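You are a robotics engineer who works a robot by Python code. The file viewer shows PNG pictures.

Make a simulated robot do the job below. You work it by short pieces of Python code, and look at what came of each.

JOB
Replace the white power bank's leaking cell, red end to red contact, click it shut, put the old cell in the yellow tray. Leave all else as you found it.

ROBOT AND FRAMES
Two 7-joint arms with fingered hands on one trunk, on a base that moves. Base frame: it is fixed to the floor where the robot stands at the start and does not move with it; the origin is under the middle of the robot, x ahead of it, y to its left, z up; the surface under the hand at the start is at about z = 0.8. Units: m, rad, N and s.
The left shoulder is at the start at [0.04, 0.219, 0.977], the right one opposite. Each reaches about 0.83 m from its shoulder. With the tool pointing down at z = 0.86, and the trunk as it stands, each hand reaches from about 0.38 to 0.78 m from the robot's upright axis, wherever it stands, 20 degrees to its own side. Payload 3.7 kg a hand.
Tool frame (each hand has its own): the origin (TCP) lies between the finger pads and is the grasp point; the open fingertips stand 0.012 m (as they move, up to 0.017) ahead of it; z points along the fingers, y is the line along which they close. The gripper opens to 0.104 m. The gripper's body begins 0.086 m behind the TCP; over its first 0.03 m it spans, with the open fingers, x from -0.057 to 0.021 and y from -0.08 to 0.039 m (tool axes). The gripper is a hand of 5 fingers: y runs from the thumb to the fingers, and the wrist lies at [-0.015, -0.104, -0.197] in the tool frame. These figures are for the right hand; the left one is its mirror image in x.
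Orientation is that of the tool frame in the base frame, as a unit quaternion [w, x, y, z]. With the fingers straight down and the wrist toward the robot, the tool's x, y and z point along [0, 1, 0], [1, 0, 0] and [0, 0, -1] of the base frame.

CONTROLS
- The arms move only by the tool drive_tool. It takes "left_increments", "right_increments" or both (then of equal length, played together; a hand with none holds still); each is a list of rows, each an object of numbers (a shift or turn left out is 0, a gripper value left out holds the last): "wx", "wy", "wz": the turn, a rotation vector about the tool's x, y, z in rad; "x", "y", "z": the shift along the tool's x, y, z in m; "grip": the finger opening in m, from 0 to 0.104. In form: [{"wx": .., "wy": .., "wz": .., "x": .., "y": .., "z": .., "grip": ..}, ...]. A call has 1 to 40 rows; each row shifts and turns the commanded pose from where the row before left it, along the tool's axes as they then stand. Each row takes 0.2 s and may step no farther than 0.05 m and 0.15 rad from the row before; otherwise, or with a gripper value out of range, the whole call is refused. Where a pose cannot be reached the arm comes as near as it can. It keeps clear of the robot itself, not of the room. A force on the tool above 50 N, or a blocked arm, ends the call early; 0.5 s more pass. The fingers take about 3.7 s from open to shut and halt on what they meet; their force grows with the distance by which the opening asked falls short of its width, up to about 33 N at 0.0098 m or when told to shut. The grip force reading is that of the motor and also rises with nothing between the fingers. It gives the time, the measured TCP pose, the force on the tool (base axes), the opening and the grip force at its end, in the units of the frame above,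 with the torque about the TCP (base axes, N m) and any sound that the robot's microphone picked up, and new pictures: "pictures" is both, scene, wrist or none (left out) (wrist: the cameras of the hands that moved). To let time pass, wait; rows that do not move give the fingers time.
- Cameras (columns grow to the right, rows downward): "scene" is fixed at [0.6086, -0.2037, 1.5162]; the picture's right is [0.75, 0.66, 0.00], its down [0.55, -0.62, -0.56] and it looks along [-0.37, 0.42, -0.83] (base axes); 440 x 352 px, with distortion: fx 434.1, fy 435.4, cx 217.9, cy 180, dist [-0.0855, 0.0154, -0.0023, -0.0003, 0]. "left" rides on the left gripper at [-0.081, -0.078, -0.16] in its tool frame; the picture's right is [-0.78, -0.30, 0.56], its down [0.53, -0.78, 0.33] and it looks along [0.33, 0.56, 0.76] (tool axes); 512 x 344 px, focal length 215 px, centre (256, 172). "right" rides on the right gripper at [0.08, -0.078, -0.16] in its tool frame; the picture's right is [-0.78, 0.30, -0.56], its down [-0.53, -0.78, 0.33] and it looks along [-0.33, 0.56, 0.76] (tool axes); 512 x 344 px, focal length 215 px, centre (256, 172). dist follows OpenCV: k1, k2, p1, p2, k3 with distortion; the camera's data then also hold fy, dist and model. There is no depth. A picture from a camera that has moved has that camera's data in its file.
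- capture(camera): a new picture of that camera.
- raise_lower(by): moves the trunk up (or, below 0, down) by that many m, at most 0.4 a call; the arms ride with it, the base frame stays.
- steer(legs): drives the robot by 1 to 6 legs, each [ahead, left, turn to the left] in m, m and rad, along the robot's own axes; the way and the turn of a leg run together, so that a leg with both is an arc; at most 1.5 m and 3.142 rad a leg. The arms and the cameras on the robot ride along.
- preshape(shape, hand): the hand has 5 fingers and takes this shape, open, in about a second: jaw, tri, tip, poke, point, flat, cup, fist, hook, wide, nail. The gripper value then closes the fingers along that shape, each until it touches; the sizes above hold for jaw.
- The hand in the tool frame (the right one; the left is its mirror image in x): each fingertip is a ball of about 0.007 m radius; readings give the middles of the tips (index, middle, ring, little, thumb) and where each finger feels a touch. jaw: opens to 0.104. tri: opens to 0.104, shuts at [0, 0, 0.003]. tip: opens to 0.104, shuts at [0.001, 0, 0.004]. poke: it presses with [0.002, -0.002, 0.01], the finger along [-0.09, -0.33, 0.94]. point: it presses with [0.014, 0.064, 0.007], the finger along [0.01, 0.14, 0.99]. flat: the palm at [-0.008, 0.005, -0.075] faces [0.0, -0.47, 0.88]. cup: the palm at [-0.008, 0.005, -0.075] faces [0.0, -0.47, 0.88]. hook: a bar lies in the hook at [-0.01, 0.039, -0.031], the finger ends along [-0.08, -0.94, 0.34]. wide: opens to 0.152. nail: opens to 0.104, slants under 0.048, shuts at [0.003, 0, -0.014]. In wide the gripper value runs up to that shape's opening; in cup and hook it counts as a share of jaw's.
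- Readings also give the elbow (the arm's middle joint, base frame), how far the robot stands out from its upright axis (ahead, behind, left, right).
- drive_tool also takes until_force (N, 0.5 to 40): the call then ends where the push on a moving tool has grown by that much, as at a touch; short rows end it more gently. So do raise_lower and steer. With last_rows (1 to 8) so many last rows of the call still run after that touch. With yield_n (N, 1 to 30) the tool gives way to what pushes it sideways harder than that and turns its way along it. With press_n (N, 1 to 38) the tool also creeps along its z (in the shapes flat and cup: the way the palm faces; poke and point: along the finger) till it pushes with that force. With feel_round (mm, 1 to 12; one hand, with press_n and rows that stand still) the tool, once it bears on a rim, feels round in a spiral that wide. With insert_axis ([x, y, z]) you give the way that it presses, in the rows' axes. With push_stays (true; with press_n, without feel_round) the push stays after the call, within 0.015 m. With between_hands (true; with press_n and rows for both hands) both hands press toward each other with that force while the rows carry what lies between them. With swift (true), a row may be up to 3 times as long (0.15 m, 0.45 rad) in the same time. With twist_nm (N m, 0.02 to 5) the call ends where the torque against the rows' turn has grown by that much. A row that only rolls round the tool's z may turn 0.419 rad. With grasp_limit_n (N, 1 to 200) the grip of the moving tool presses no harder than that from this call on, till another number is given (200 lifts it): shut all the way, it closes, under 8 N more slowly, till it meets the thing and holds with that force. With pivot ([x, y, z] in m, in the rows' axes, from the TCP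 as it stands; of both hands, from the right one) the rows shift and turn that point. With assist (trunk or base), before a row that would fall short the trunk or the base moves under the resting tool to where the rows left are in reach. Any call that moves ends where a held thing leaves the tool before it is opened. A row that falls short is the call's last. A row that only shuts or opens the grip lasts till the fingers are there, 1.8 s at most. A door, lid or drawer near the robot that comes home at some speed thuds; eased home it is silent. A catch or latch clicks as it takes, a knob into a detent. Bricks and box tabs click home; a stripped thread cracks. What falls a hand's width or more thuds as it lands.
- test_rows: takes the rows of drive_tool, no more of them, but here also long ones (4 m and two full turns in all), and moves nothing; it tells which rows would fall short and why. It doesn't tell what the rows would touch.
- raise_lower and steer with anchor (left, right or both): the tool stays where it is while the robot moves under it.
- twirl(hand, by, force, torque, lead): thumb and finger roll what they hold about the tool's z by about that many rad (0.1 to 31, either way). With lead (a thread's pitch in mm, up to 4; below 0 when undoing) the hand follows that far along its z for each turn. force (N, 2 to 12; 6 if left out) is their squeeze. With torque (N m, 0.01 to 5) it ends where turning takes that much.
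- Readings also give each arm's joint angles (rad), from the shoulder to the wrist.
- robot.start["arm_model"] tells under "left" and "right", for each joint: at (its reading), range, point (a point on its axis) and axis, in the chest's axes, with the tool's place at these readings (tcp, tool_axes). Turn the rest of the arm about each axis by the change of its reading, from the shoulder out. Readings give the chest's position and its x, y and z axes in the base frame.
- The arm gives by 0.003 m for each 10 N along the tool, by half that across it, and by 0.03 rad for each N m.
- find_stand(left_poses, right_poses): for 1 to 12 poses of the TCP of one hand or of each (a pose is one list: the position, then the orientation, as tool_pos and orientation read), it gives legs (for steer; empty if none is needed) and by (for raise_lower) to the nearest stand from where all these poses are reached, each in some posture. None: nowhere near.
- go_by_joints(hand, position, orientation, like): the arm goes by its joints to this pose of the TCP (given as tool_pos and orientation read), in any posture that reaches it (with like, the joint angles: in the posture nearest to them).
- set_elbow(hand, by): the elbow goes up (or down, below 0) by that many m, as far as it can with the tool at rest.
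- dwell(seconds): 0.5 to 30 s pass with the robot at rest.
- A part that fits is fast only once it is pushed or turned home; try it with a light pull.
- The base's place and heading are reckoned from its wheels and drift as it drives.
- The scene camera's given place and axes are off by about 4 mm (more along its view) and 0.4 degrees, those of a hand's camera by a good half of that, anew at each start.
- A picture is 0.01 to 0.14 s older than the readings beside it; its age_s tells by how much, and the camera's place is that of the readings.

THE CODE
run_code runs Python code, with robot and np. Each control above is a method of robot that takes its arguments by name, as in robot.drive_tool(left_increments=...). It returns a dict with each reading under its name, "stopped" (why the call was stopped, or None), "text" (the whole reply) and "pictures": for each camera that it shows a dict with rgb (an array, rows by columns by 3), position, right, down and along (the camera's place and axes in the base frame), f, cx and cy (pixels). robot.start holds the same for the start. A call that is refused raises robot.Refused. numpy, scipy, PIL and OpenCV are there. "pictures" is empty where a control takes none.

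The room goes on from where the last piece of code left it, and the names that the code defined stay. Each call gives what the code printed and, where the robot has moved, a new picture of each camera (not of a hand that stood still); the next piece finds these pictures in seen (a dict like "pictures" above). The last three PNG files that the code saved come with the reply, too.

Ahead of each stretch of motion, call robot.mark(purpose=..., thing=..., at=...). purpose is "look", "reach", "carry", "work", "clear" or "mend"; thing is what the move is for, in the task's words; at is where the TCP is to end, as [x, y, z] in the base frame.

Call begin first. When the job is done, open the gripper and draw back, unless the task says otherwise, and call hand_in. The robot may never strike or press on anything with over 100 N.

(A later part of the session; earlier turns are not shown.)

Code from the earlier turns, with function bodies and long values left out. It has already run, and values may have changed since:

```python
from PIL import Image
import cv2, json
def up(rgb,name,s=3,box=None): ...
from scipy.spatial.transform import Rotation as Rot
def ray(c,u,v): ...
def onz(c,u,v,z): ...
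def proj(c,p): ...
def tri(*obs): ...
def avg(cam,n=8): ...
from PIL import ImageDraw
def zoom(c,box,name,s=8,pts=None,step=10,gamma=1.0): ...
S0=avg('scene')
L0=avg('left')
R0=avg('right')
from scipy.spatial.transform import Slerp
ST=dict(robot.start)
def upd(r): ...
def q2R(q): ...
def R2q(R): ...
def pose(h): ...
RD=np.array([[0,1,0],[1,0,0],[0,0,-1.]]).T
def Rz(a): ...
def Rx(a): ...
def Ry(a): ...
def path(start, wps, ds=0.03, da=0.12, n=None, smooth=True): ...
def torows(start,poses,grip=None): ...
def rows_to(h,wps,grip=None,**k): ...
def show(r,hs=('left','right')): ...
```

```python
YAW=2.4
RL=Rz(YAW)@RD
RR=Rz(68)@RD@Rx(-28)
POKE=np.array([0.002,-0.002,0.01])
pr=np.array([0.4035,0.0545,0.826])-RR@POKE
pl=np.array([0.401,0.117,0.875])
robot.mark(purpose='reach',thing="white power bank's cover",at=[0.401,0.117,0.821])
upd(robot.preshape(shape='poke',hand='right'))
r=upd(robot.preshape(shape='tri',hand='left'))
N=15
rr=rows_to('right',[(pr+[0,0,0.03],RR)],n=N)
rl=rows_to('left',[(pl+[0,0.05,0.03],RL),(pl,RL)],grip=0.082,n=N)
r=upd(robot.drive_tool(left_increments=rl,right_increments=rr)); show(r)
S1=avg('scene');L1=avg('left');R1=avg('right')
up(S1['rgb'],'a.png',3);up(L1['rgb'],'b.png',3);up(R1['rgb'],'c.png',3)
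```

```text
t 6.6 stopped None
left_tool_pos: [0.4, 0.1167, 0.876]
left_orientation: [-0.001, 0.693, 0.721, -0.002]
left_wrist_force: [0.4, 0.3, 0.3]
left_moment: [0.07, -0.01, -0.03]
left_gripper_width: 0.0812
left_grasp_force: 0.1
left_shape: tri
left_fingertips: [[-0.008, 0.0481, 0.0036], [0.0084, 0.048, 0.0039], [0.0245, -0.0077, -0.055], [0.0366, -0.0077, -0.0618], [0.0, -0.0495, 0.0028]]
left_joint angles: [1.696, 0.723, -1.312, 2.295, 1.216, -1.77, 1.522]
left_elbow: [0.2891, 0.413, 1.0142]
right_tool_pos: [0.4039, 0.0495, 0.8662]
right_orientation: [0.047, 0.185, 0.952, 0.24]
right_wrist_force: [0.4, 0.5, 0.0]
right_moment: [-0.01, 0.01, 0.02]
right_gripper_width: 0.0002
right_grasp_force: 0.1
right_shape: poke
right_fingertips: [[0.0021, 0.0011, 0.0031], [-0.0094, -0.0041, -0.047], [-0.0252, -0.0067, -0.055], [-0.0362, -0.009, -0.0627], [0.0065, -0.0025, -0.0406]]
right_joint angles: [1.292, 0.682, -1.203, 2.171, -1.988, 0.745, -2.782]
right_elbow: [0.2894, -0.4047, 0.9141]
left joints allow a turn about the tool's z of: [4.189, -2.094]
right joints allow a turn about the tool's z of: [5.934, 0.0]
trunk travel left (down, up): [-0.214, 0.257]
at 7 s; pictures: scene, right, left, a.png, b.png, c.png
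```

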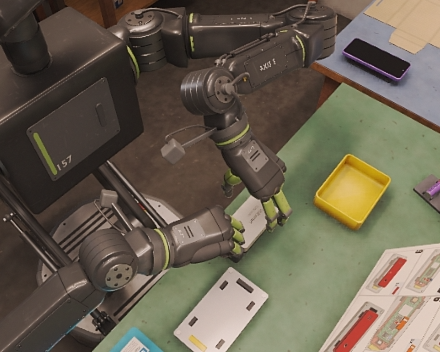

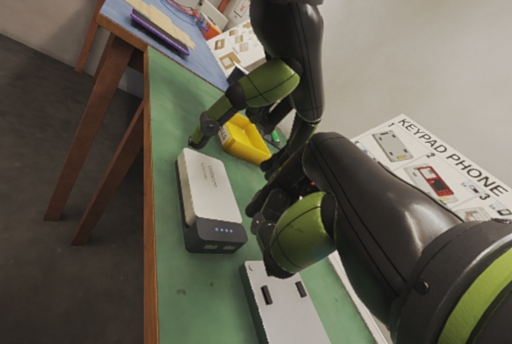

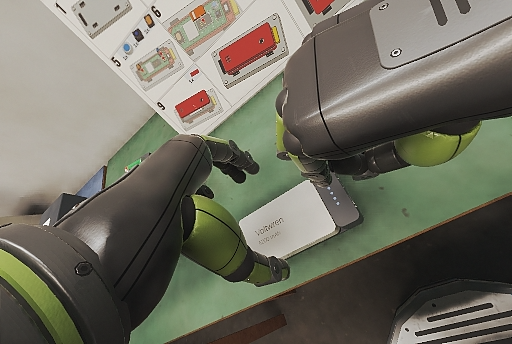

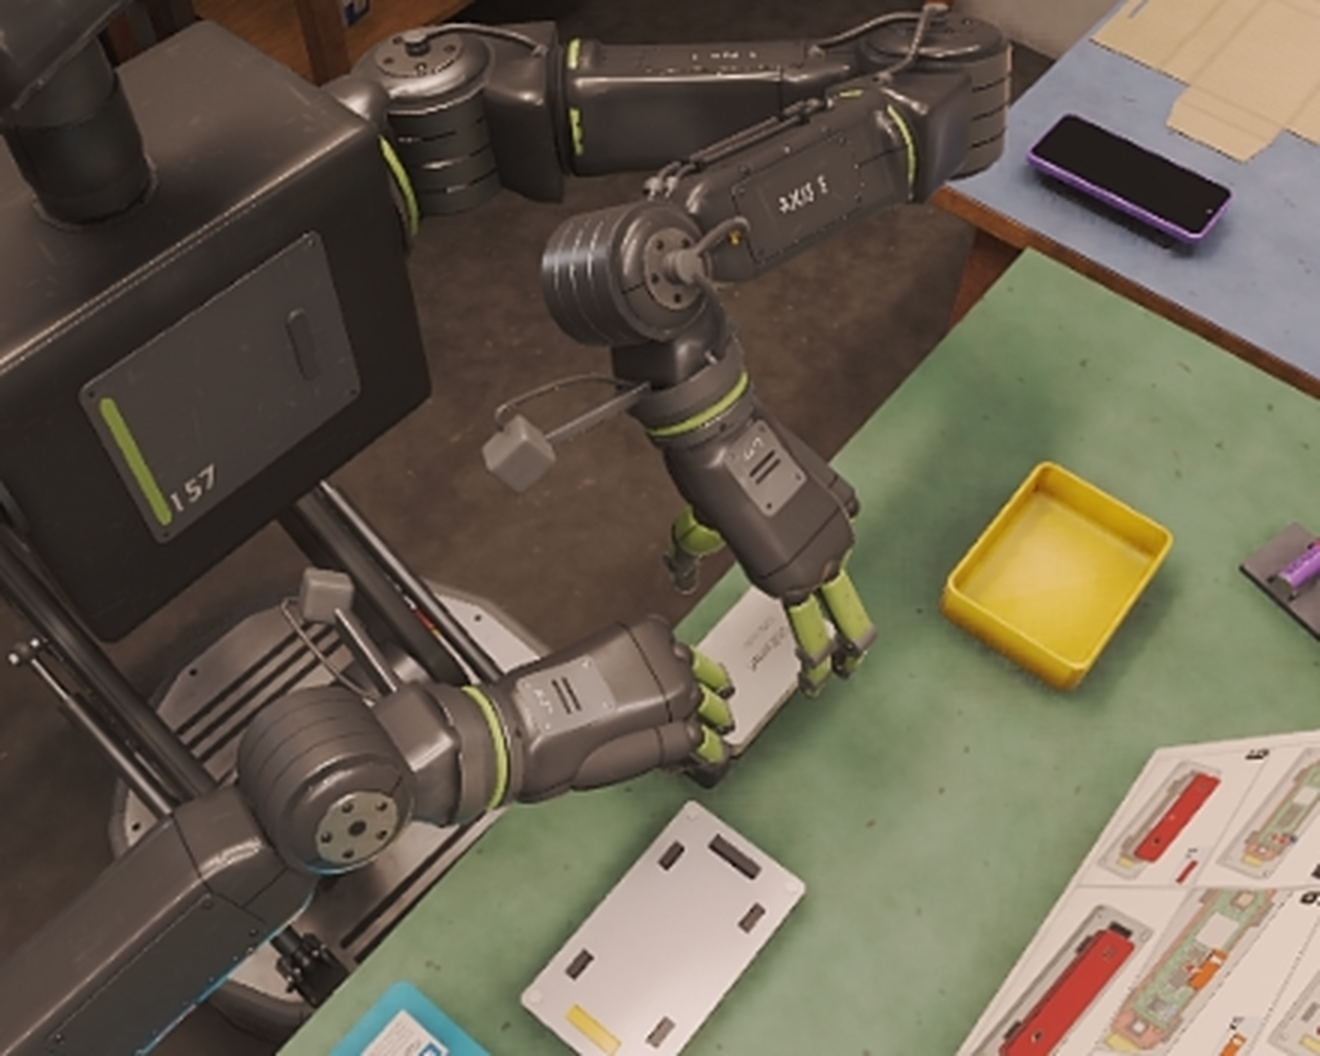

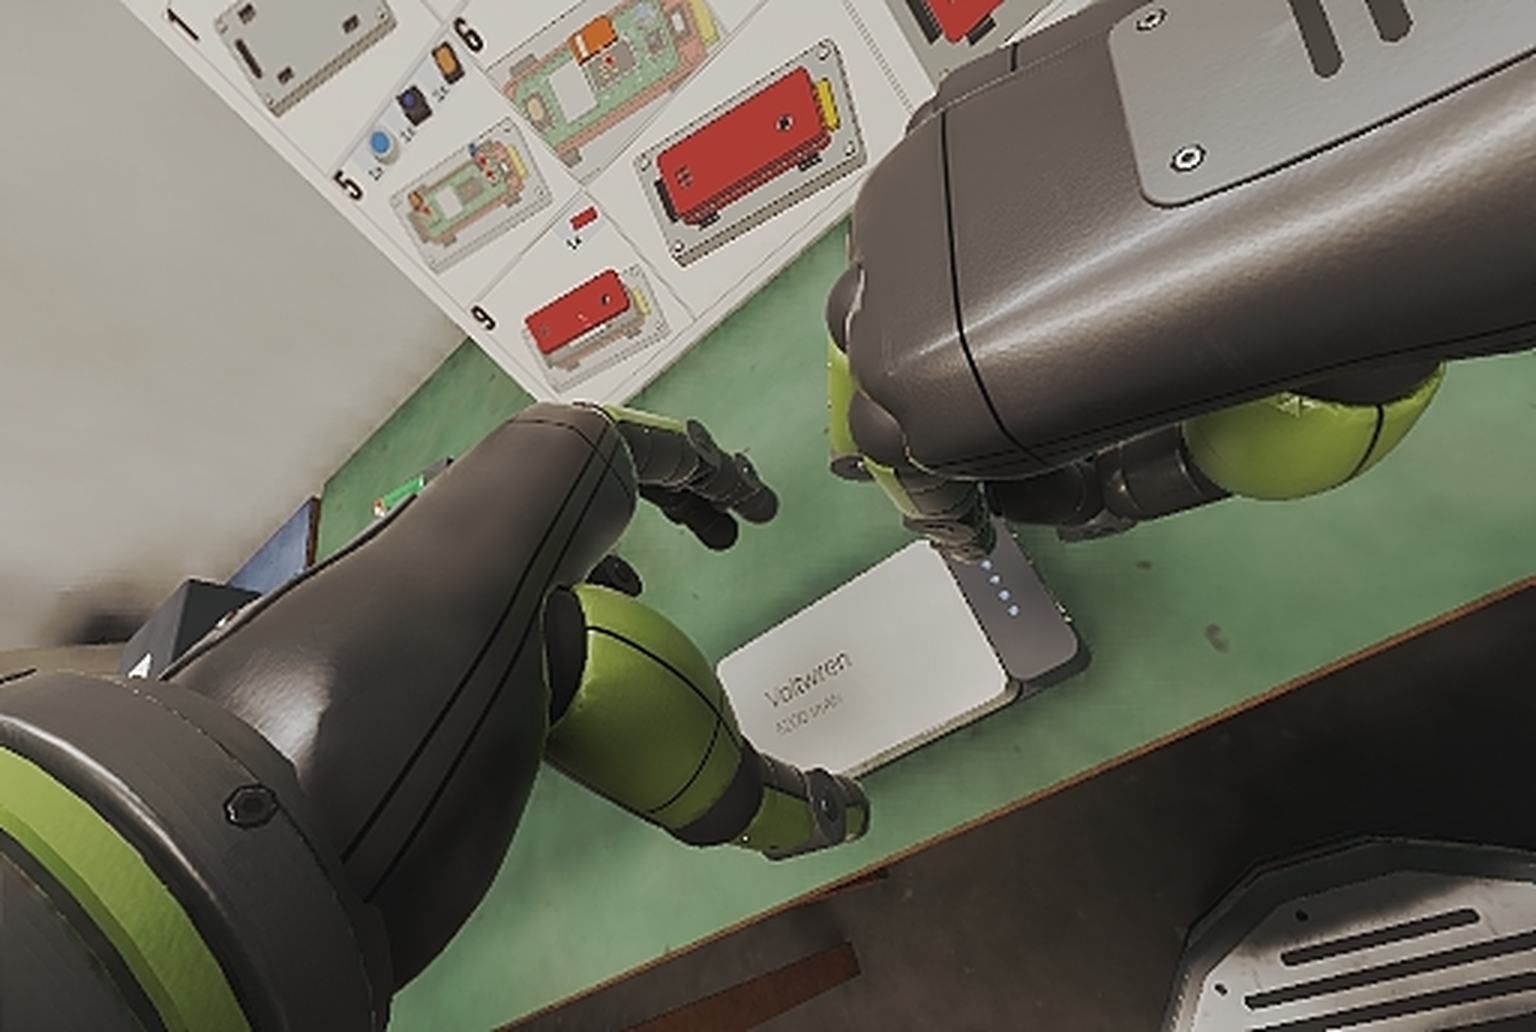

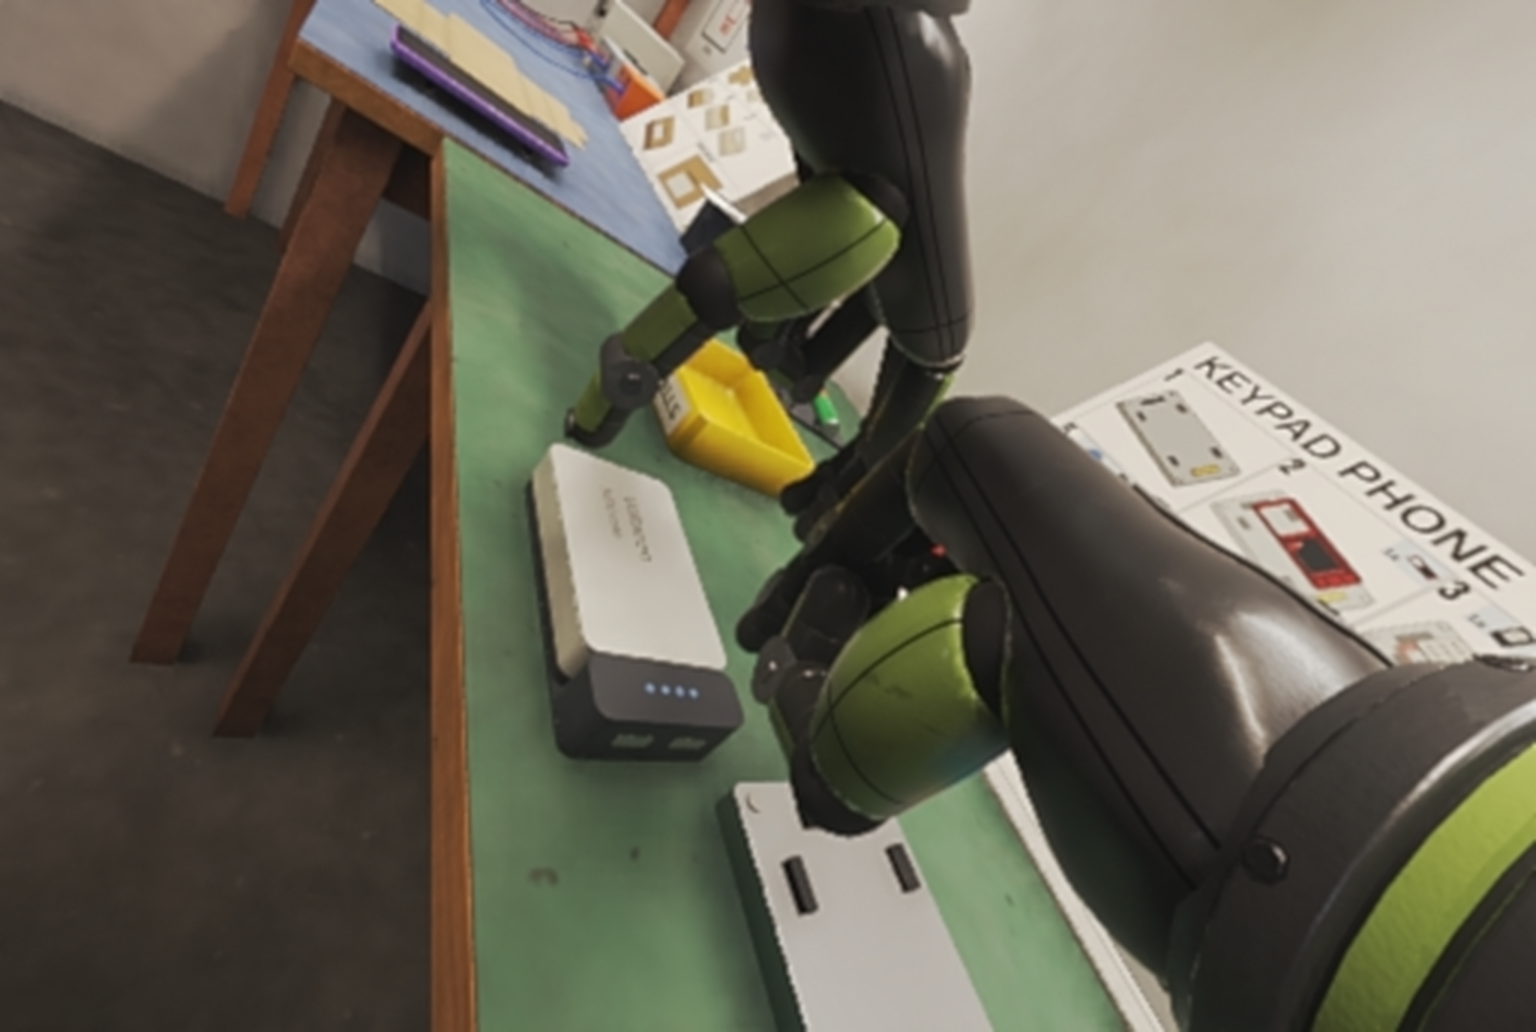

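```python
zoom(L1,(230,165,370,270),'a.png',9)
zoom(R1,(165,140,260,260),'b.png',9,gamma=0.7)
def blob(c,u,v,r=2):
    a=c['rgb'].astype(float).sum(2); u0,v0=int(round(u)),int(round(v))
    w=a[v0-r:v0+r+1,u0-r:u0+r+1]; w=np.clip(w-(w.min()+w.max())/2*0.9,0,None)
    V,U=np.mgrid[v0-r:v0+r+1,u0-r:u0+r+1]; return (w*U).sum()/w.sum(),(w*V).sum()/w.sum()
o1=[(L1,*blob(L1,337.7,203.3)),(R1,*blob(R1,216.3,229)),(R0,*blob(R0,41.5,237.7))]
o4=[(L1,*blob(L1,328.5,188.3)),(R1,*blob(R1,231,231)),(R0,*blob(R0,54.1,222.5))]
for o in (o1,o4): print([x[1:] for x in o],tri(*o),tri(*o[:2]),tri(*o[1:]))
```

```text
[(np.float64(337.38780135998354), np.float64(203.00247269730065)), (np.float64(216.22506671114076), np.float64(228.8599899933289)), (np.float64(41.739282385834116), np.float64(237.75902842497672))] (array([0.3944, 0.0568, 0.8236]), [np.float64(0.0021891218272437683), np.float64(0.0010971522875225072), np.float64(0.0014507424373856096)]) (array([0.3948, 0.0579, 0.8229]), [np.float64(0.0015366645288640108), np.float64(0.0015366645288639944)]) (array([0.3944, 0.0552, 0.8252]), [np.float64(0.00020439614370544893), np.float64(0.00020439614370556326)])
[(np.float64(328.40643426088764), np.float64(187.6669597600083)), (np.float64(230.66669763984387), np.float64(230.5496190299201)), (np.float64(54.25557649060961), np.float64(222.62529629854737))] (array([0.4125, 0.0576, 0.8235]), [np.float64(0.0020063306037894943), np.float64(0.0009734759698863712), np.float64(0.0013683964369745494)]) (array([0.4129, 0.0586, 0.8228]), [np.float64(0.0013886197958598028), np.float64(0.0013886197958598236)]) (array([0.4124, 0.0562, 0.8249]), [np.float64(0.0002416103437610053), np.float64(0.00024161034376104576)])
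at 7 s; pictures: a.png, b.png
```

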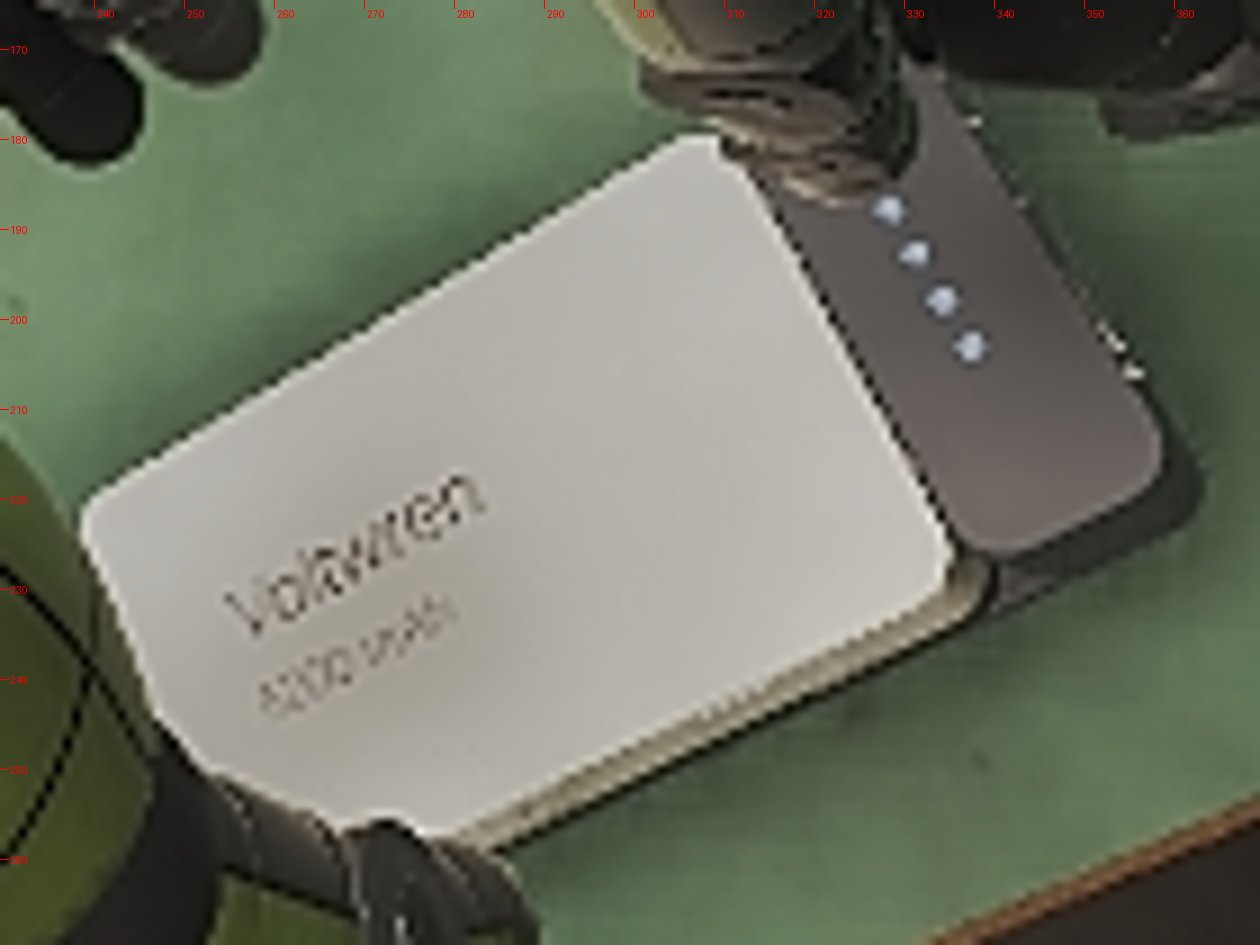

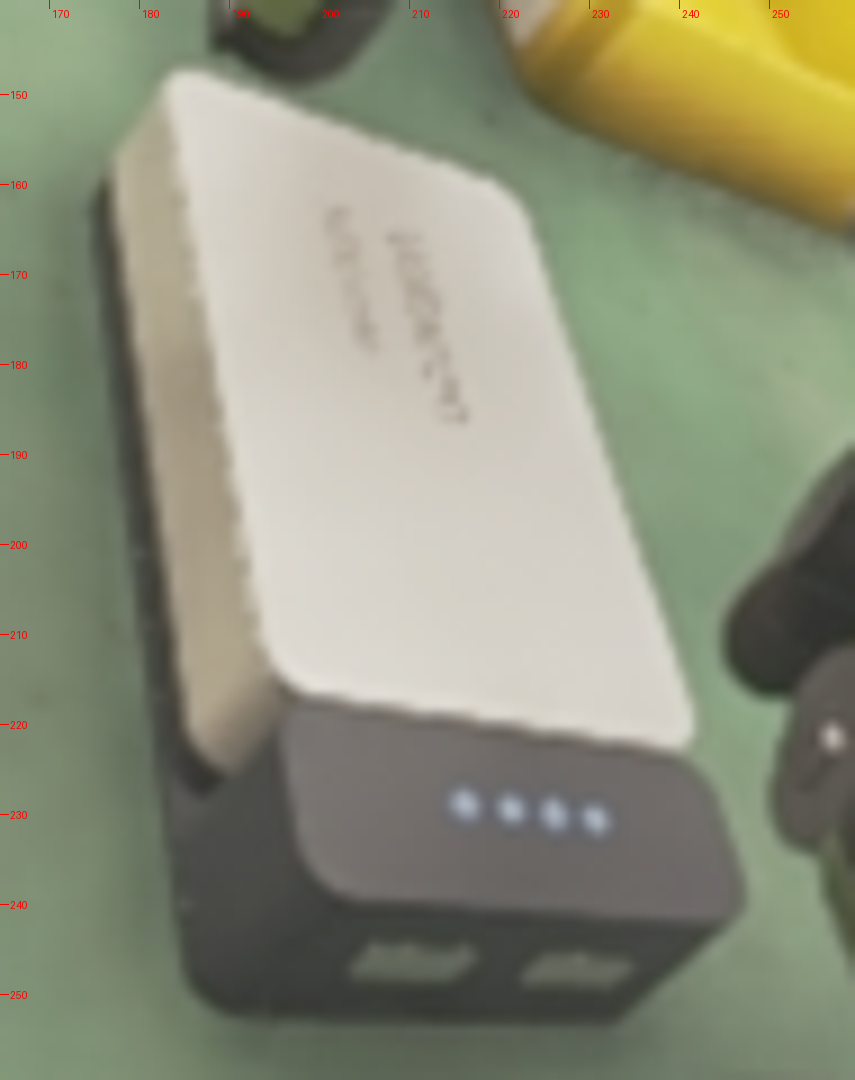

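```python
for z in (0.824,0.827):
    print(z,'L1',[onz(L1,u,v,z)[:2] for u,v in [(243,217.3),(303,181),(314,186.5),(334,223),(332,232.2),(280,257),(240,227.7),(246,243)]])
    print(z,'R1',[onz(R1,u,v,z)[:2] for u,v in [(224,166),(241,217),(236,222.3),(200,216.8),(193.3,210),(183.5,152),(189,148),(218,159)]])
def onx(c,u,v,x):
    o,d=ray(c,u,v); return o+d*(x-o[0])/d[0]
print([onx(R1,u,v,0.3715) for u,v in [(191.7,200),(183.3,205),(180.5,208)]])
for h,c in (('left',L1),('right',R1)):
    for hh in ('left','right'):
        p,R=pose(hh); print(h,hh,[proj(c,p+R@np.array(t)).round(1) for t in ST[hh+'_fingertips']])
p,R=pose('left'); pts=[p+R@np.array(t) for t in ST['left_fingertips']]
p,R=pose('right'); pts+=[p+R@np.array(t) for t in ST['right_fingertips']]
zoom(L1,(200,130,350,300),'a.png',7,pts=pts,gamma=0.6)
zoom(R1,(170,100,300,240),'b.png',8,pts=pts,gamma=0.6)
ST1=dict(ST)
```

```text
0.824 L1 [array([0.4288, 0.167 ]), array([0.4318, 0.08  ]), array([0.4199, 0.0718]), array([0.3775, 0.0702]), array([0.3707, 0.0757]), array([0.369 , 0.1354]), array([0.4186, 0.1749]), array([0.3982, 0.1718])]
0.824 R1 [array([0.4304, 0.1634]), array([0.4337, 0.0779]), array([0.4236, 0.0689]), array([0.3791, 0.0671]), array([0.3727, 0.0737]), array([0.3692, 0.1597]), array([0.3778, 0.1727]), array([0.4226, 0.1744])]
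0.827 L1 [array([0.4274, 0.1651]), array([0.4303, 0.0793]), array([0.4185, 0.0713]), array([0.3768, 0.0696]), array([0.37  , 0.0751]), array([0.3684, 0.1339]), array([0.4173, 0.1729]), array([0.3972, 0.1698])]
0.827 R1 [array([0.4272, 0.1589]), array([0.4304, 0.0751]), array([0.4206, 0.0663]), array([0.3769, 0.0646]), array([0.3707, 0.071 ]), array([0.3673, 0.1553]), array([0.3756, 0.168 ]), array([0.4196, 0.1697])]
[array([0.3715, 0.0846, 0.8253]), array([0.3715, 0.0904, 0.8094]), array([0.3715, 0.0909, 0.8036])]
left left [array([252.5, 168.2]), array([240.6, 176.9]), array([193.5, 224. ]), array([174.6, 230.3]), array([280. , 269.7])]
left right [array([326.1, 179.1]), array([349.4, 135.9]), array([354.7, 107.5]), array([360.6,  84.8]), array([346.5, 162.6])]
right left [array([267.8, 173.2]), array([262.9, 164.1]), array([257.5,  97.6]), array([257.9,  86.8]), array([194.6, 137.8])]
right right [array([248.7, 209. ]), array([295.6, 208.8]), array([318.5, 220.3]), array([337.3, 228.7]), array([274.3, 198.3])]
at 7 s; pictures: a.png, b.png
```

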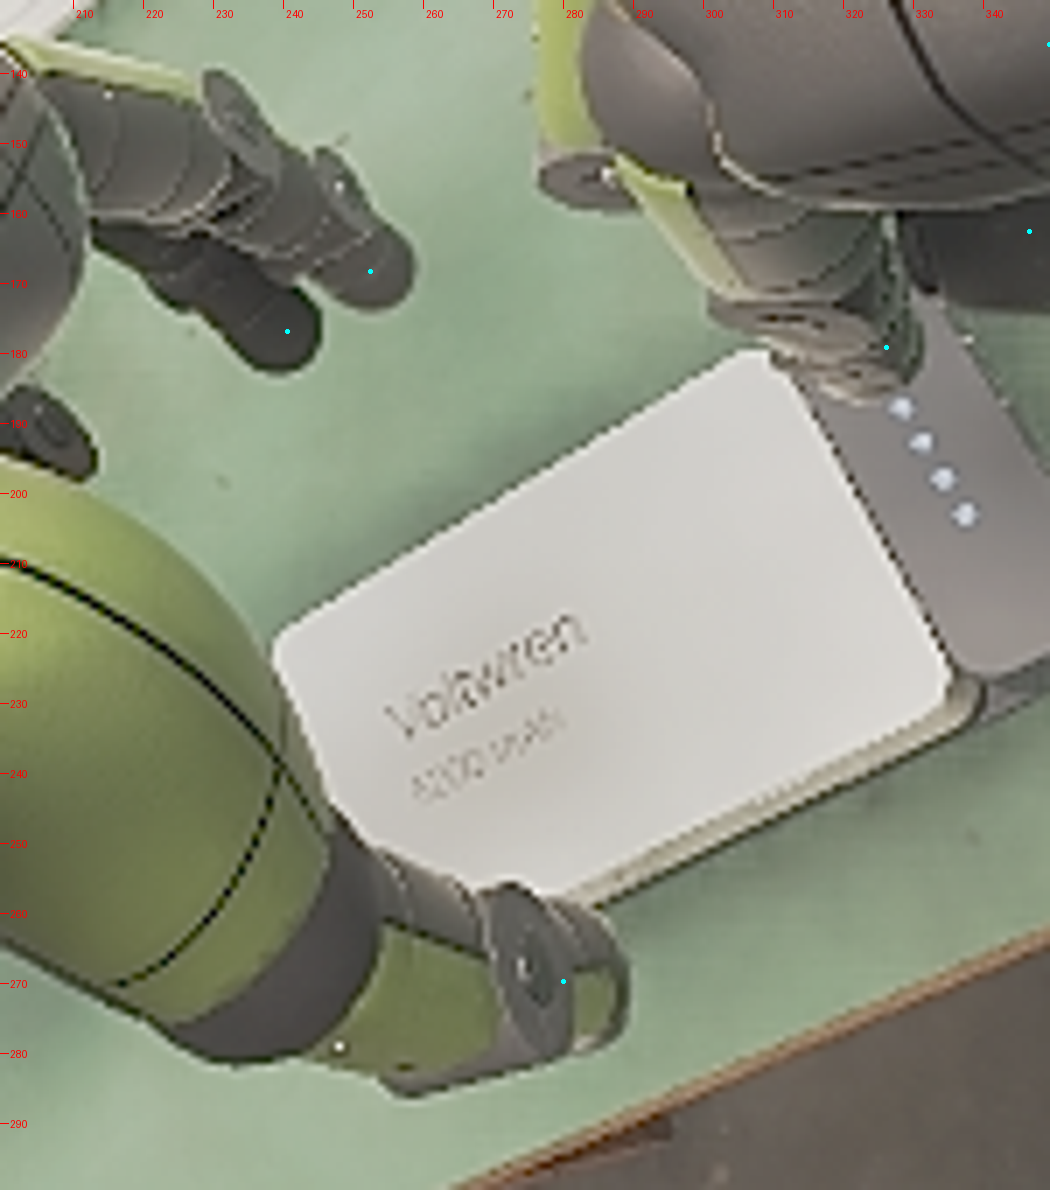

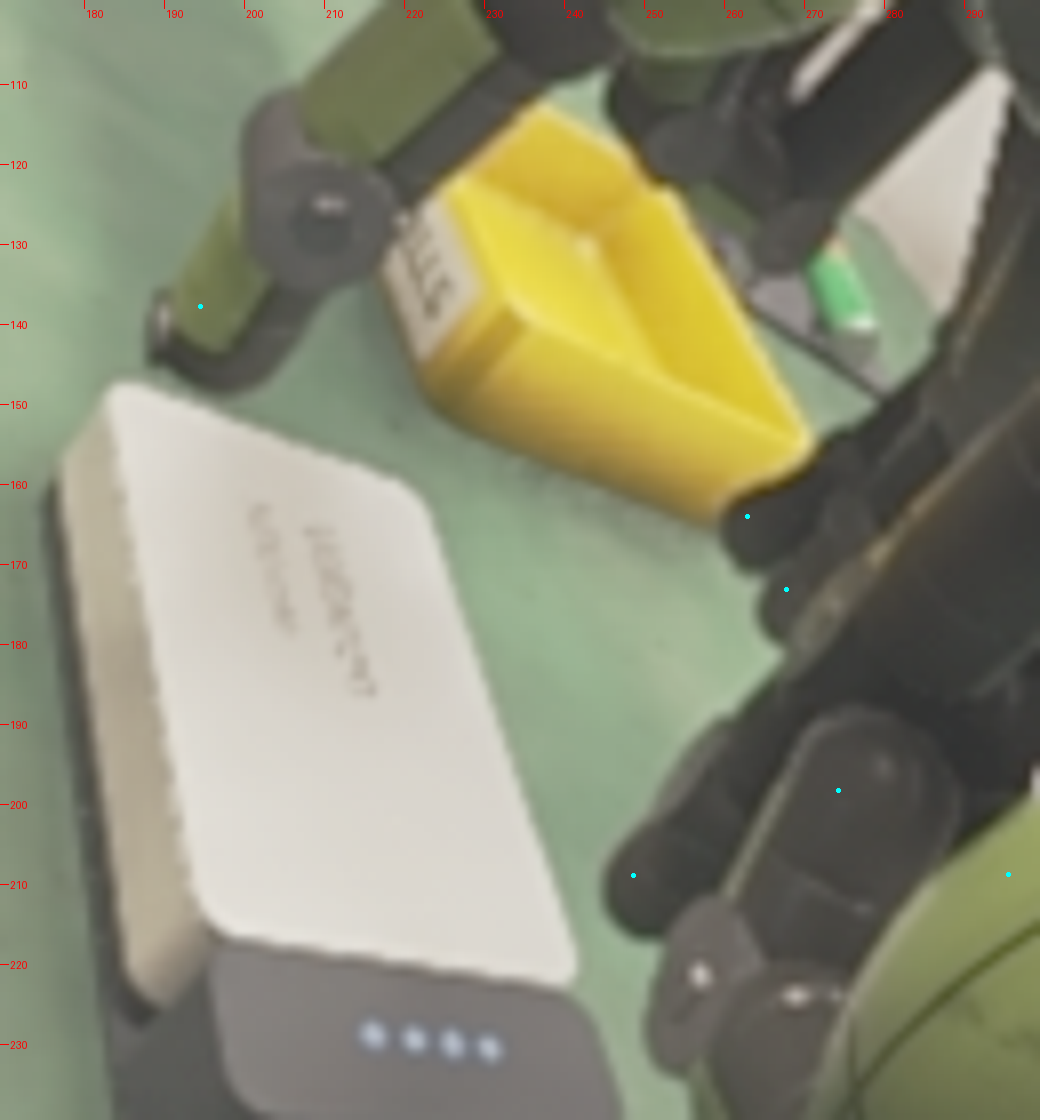

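```python
YAW=2.1; RL=Rz(YAW)@RD
tipR=np.array(ST['right_fingertips'][0])
pr=np.array([0.4035,0.0555,0.835])-RR@tipR
PLID=np.array([0.4008,0.118,0.8215])
robot.mark(purpose='reach',thing="white power bank's cover",at=PLID.tolist())
N=6
r=upd(robot.drive_tool(left_increments=rows_to('left',[(PLID,RL)],grip=0.074,n=N),right_increments=rows_to('right',[(pr,RR)],n=N))); show(r)
robot.mark(purpose='work',thing="white power bank (hold it down)",at=(pr-[0,0,0.003]).tolist())
ax=(pose('right')[1].T@[0,0,-1.]).tolist()
try:
    r=upd(robot.drive_tool(right_increments=[{}]*3,press_n=18,push_stays=True,insert_axis=ax))
except robot.Refused as e:
    print('refused',e); r=upd(robot.drive_tool(right_increments=[{'z':0}]*3,press_n=18,push_stays=True))
show(r)
```

```text
t 8.1 stopped None
left_tool_pos: [0.4014, 0.1168, 0.8211]
left_orientation: [-0.001, 0.694, 0.72, 0.003]
left_wrist_force: [0.5, 0.2, 0.2]
left_moment: [0.0, 0.01, -0.02]
left_gripper_width: 0.0721
left_grasp_force: 0.1
left_shape: tri
left_fingertips: [[-0.0088, 0.0438, 0.0041], [0.0077, 0.0443, 0.0038], [0.0245, -0.0077, -0.055], [0.037, -0.0082, -0.0624], [0.0001, -0.0453, 0.0033]]
left_joint angles: [1.578, 0.738, -1.403, 2.344, 1.04, -1.719, 1.56]
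left_elbow: [0.2873, 0.4192, 0.9802]
right_tool_pos: [0.4054, 0.053, 0.8375]
right_orientation: [0.047, 0.185, 0.953, 0.236]
right_wrist_force: [-0.1, 0.5, -0.1]
right_moment: [0.01, 0.0, 0.01]
right_gripper_width: 0.0002
right_grasp_force: 0.1
right_shape: poke
right_fingertips: [[0.0021, 0.0011, 0.0031], [-0.0094, -0.0041, -0.047], [-0.0252, -0.0067, -0.055], [-0.0362, -0.009, -0.0627], [0.0065, -0.0025, -0.0406]]
right_joint angles: [1.234, 0.677, -1.236, 2.162, -2.053, 0.719, -2.794]
right_elbow: [0.2886, -0.4013, 0.8984]
left joints allow a turn about the tool's z of: [4.363, -2.094]
right joints allow a turn about the tool's z of: [6.109, 0.0]
trunk travel left (down, up): [-0.214, 0.257]
t 9.0 stopped None
left_tool_pos: [0.4012, 0.1155, 0.823]
left_orientation: [-0.001, 0.694, 0.72, 0.003]
left_wrist_force: [0.4, -0.7, -0.7]
left_mean force: [0.26, -0.24, 0.21]
left_moment: [0.0, 0.0, 0.01]
left_gripper_width: 0.0721
left_grasp_force: 0.0
left_shape: tri
left_fingertips: [[-0.0088, 0.0438, 0.0041], [0.0077, 0.0443, 0.0038], [0.0245, -0.0077, -0.055], [0.037, -0.0082, -0.0624], [0.0001, -0.0453, 0.0033]]
left_joint angles: [1.576, 0.738, -1.403, 2.344, 1.04, -1.719, 1.56]
left_elbow: [0.2873, 0.4192, 0.9802]
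right_tool_pos: [0.4054, 0.0516, 0.8308]
right_orientation: [0.051, 0.183, 0.951, 0.243]
right_wrist_force: [-0.7, -4.3, 16.7]
right_mean force: [0.33, -1.47, 7.21]
right_still pressing with: 18
right_moment: [0.09, 0.06, 0.02]
right_gripper_width: 0.0002
right_grasp_force: 0.0
right_shape: poke
right_fingertips: [[0.0028, 0.0018, 0.0044], [-0.0094, -0.0041, -0.047], [-0.0252, -0.0067, -0.055], [-0.0362, -0.009, -0.0627], [0.0065, -0.0025, -0.0406]]
right_touch: [[0.0039, 0.0046, 0.0109], -, -, -, -]
right_joint angles: [1.208, 0.684, -1.241, 2.161, -2.08, 0.691, -2.801]
right_elbow: [0.2839, -0.4061, 0.8935]
right joints allow a turn about the tool's z of: [6.109, -0.175]
trunk travel left (down, up): [-0.214, 0.257]
at 9 s; pictures: scene, right, left
```

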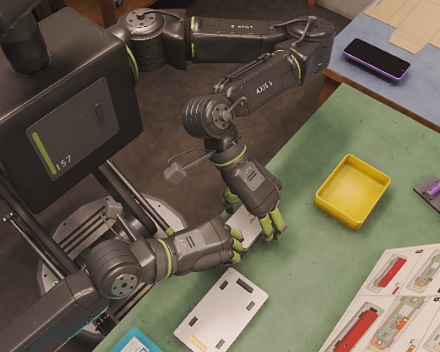

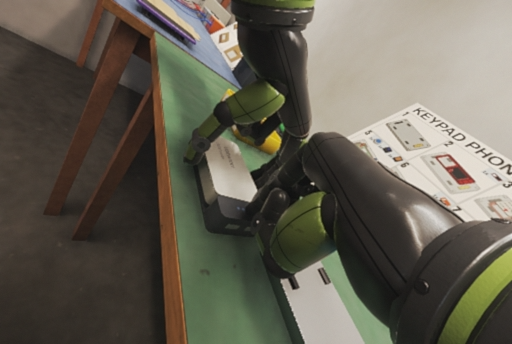

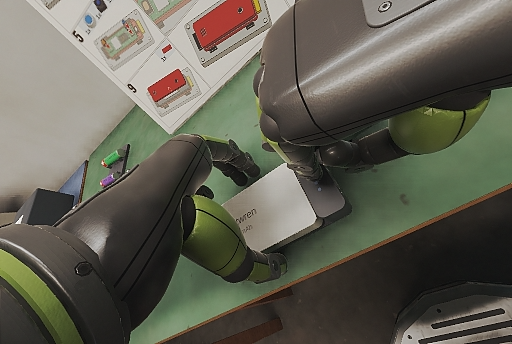

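```python
L2=avg('left');R2=avg('right');ST2=dict(ST)
robot.mark(purpose='reach',thing="white power bank's cover",at=PLID.tolist())
r=upd(robot.drive_tool(left_increments=[{'grip':0.048},{'z':0}],grasp_limit_n=24)); show(r)
L3=avg('left');R3=avg('right');ST3=dict(ST)
zoom(L3,(200,130,370,300),'a.png',6,gamma=0.6)
zoom(R3,(170,100,300,250),'b.png',7,gamma=0.6)
zoom(L2,(85,135,145,200),'c.png',14,gamma=0.8)
```

```text
t 11.1 stopped None
left_tool_pos: [0.401, 0.1159, 0.8228]
left_orientation: [0.0, 0.693, 0.72, 0.003]
left_wrist_force: [-1.7, -0.7, 0.9]
left_mean force: [-1.18, 0.02, -0.03]
left_moment: [0.03, -0.03, -0.02]
left_gripper_width: 0.0528
left_grasp_force: 15.6
left_shape: tri
left_fingertips: [[-0.0081, 0.0346, 0.0039], [0.0093, 0.0335, 0.0041], [0.0254, -0.0047, -0.0652], [0.0368, -0.005, -0.0698], [-0.0003, -0.036, 0.0029]]
left_touch: [[-0.0095, 0.0287, 0.0037], [0.0093, 0.0288, 0.0034], -, -, [0.0003, -0.0311, 0.0024]]
left_joint angles: [1.576, 0.738, -1.403, 2.344, 1.038, -1.717, 1.559]
left_elbow: [0.2873, 0.4192, 0.9802]
right_tool_pos: [0.4056, 0.0519, 0.8309]
right_orientation: [0.051, 0.183, 0.951, 0.244]
right_wrist_force: [0.5, -2.2, 17.8]
right_mean force: [0.34, -3.0, 17.34]
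right_still pressing with: 18
right_moment: [0.16, 0.01, 0.0]
right_gripper_width: 0.0002
right_grasp_force: 0.0
right_shape: poke
right_fingertips: [[0.0015, 0.0015, 0.0033], [-0.0094, -0.0041, -0.047], [-0.0252, -0.0067, -0.055], [-0.0362, -0.009, -0.0627], [0.0065, -0.0025, -0.0406]]
right_touch: [[0.0038, 0.0041, 0.0106], -, -, -, -]
right_joint angles: [1.204, 0.686, -1.241, 2.161, -2.082, 0.686, -2.803]
right_elbow: [0.2826, -0.4041, 0.8907]
left joints allow a turn about the tool's z of: [4.363, -2.094]
trunk travel left (down, up): [-0.214, 0.257]
at 11 s; pictures: scene, left, a.png, b.png, c.png
```

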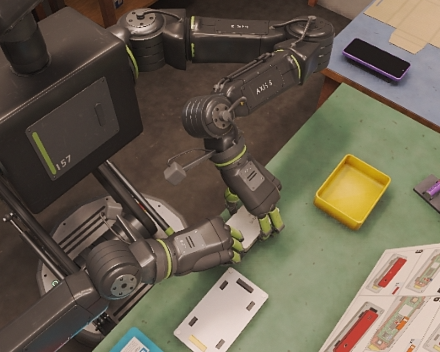

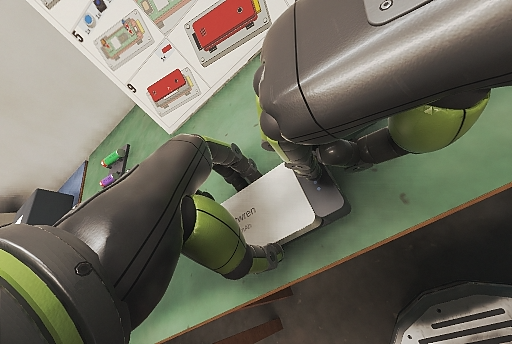

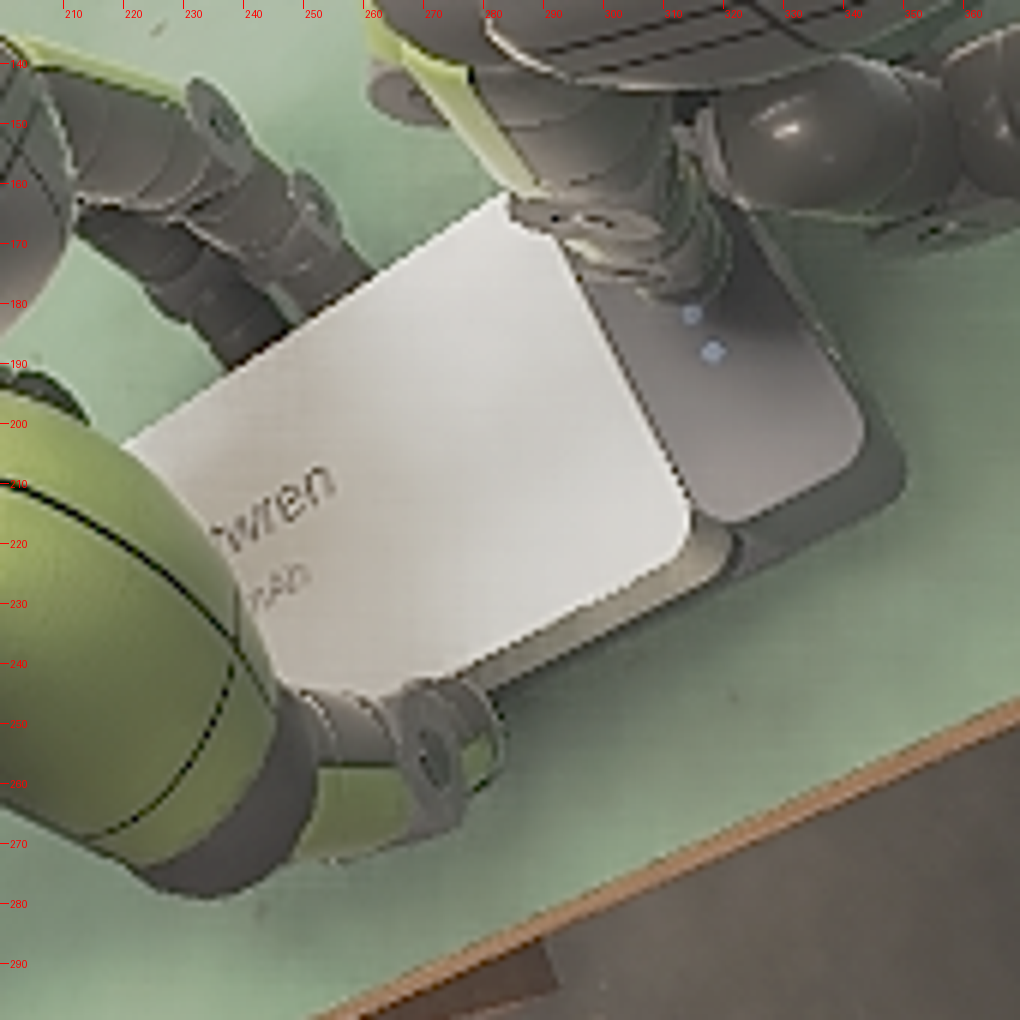

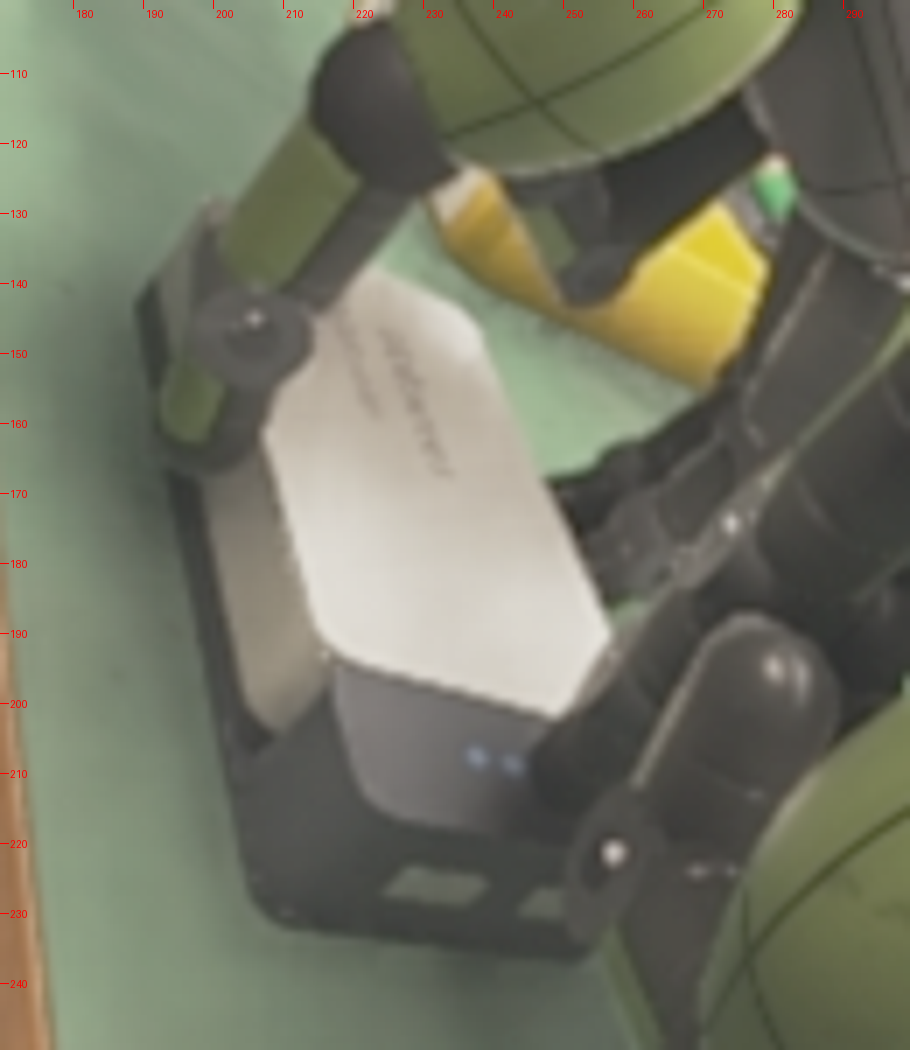

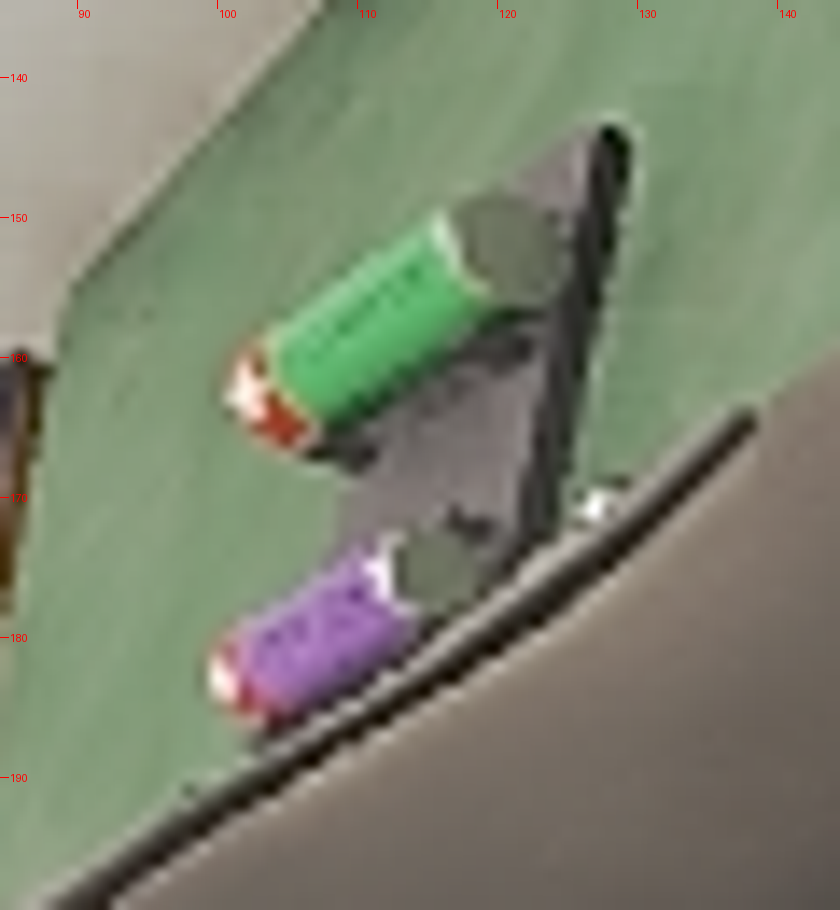

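```python
robot.mark(purpose='work',thing="white power bank's cover (pull it off)",at=[0.401,0.116,0.86])
r=upd(robot.drive_tool(left_increments=[{'z':-0.001,'grip':0.044}]+[{'z':-0.002}]*5,until_force=16)); show(r)
L4=avg('left',4);R4=avg('right',4)
zoom(L4,(200,130,370,300),'a.png',6,gamma=0.6)
zoom(R4,(170,100,300,250),'b.png',7,gamma=0.6)
```

```text
t 12.9 stopped None
left_tool_pos: [0.4019, 0.1169, 0.8317]
left_orientation: [-0.001, 0.694, 0.72, 0.003]
left_wrist_force: [-0.6, 0.2, 0.7]
left_moment: [-0.03, 0.01, -0.01]
left_gripper_width: 0.0504
left_grasp_force: 21.5
left_shape: tri
left_fingertips: [[-0.0079, 0.0335, 0.004], [0.0093, 0.0335, 0.0041], [0.0251, -0.0041, -0.0649], [0.0368, -0.005, -0.0698], [-0.0007, -0.0342, 0.0032]]
left_touch: [[-0.0083, 0.0299, 0.0041], [0.0084, 0.0306, 0.0034], -, -, [-0.001, -0.0302, 0.0035]]
left_joint angles: [1.595, 0.735, -1.382, 2.337, 1.072, -1.731, 1.552]
left_elbow: [0.2868, 0.4147, 0.9855]
right_tool_pos: [0.4062, 0.0514, 0.8318]
right_orientation: [0.051, 0.183, 0.951, 0.244]
right_wrist_force: [0.8, -0.5, 17.9]
right_still pressing with: 18
right_moment: [0.15, -0.01, 0.01]
right_gripper_width: 0.0002
right_grasp_force: 0.2
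right_shape: poke
right_fingertips: [[0.0018, 0.0005, 0.0027], [-0.0094, -0.0041, -0.047], [-0.0252, -0.0067, -0.055], [-0.0362, -0.009, -0.0627], [0.0065, -0.0025, -0.0406]]
right_touch: [[0.0034, 0.0026, 0.0105], -, -, -, -]
right_joint angles: [1.204, 0.684, -1.241, 2.161, -2.082, 0.686, -2.803]
right_elbow: [0.2826, -0.4041, 0.8907]
left joints allow a turn about the tool's z of: [4.363, -2.094]
trunk travel left (down, up): [-0.214, 0.257]
heard: pop
at 13 s; pictures: scene, left, a.png, b.png
```

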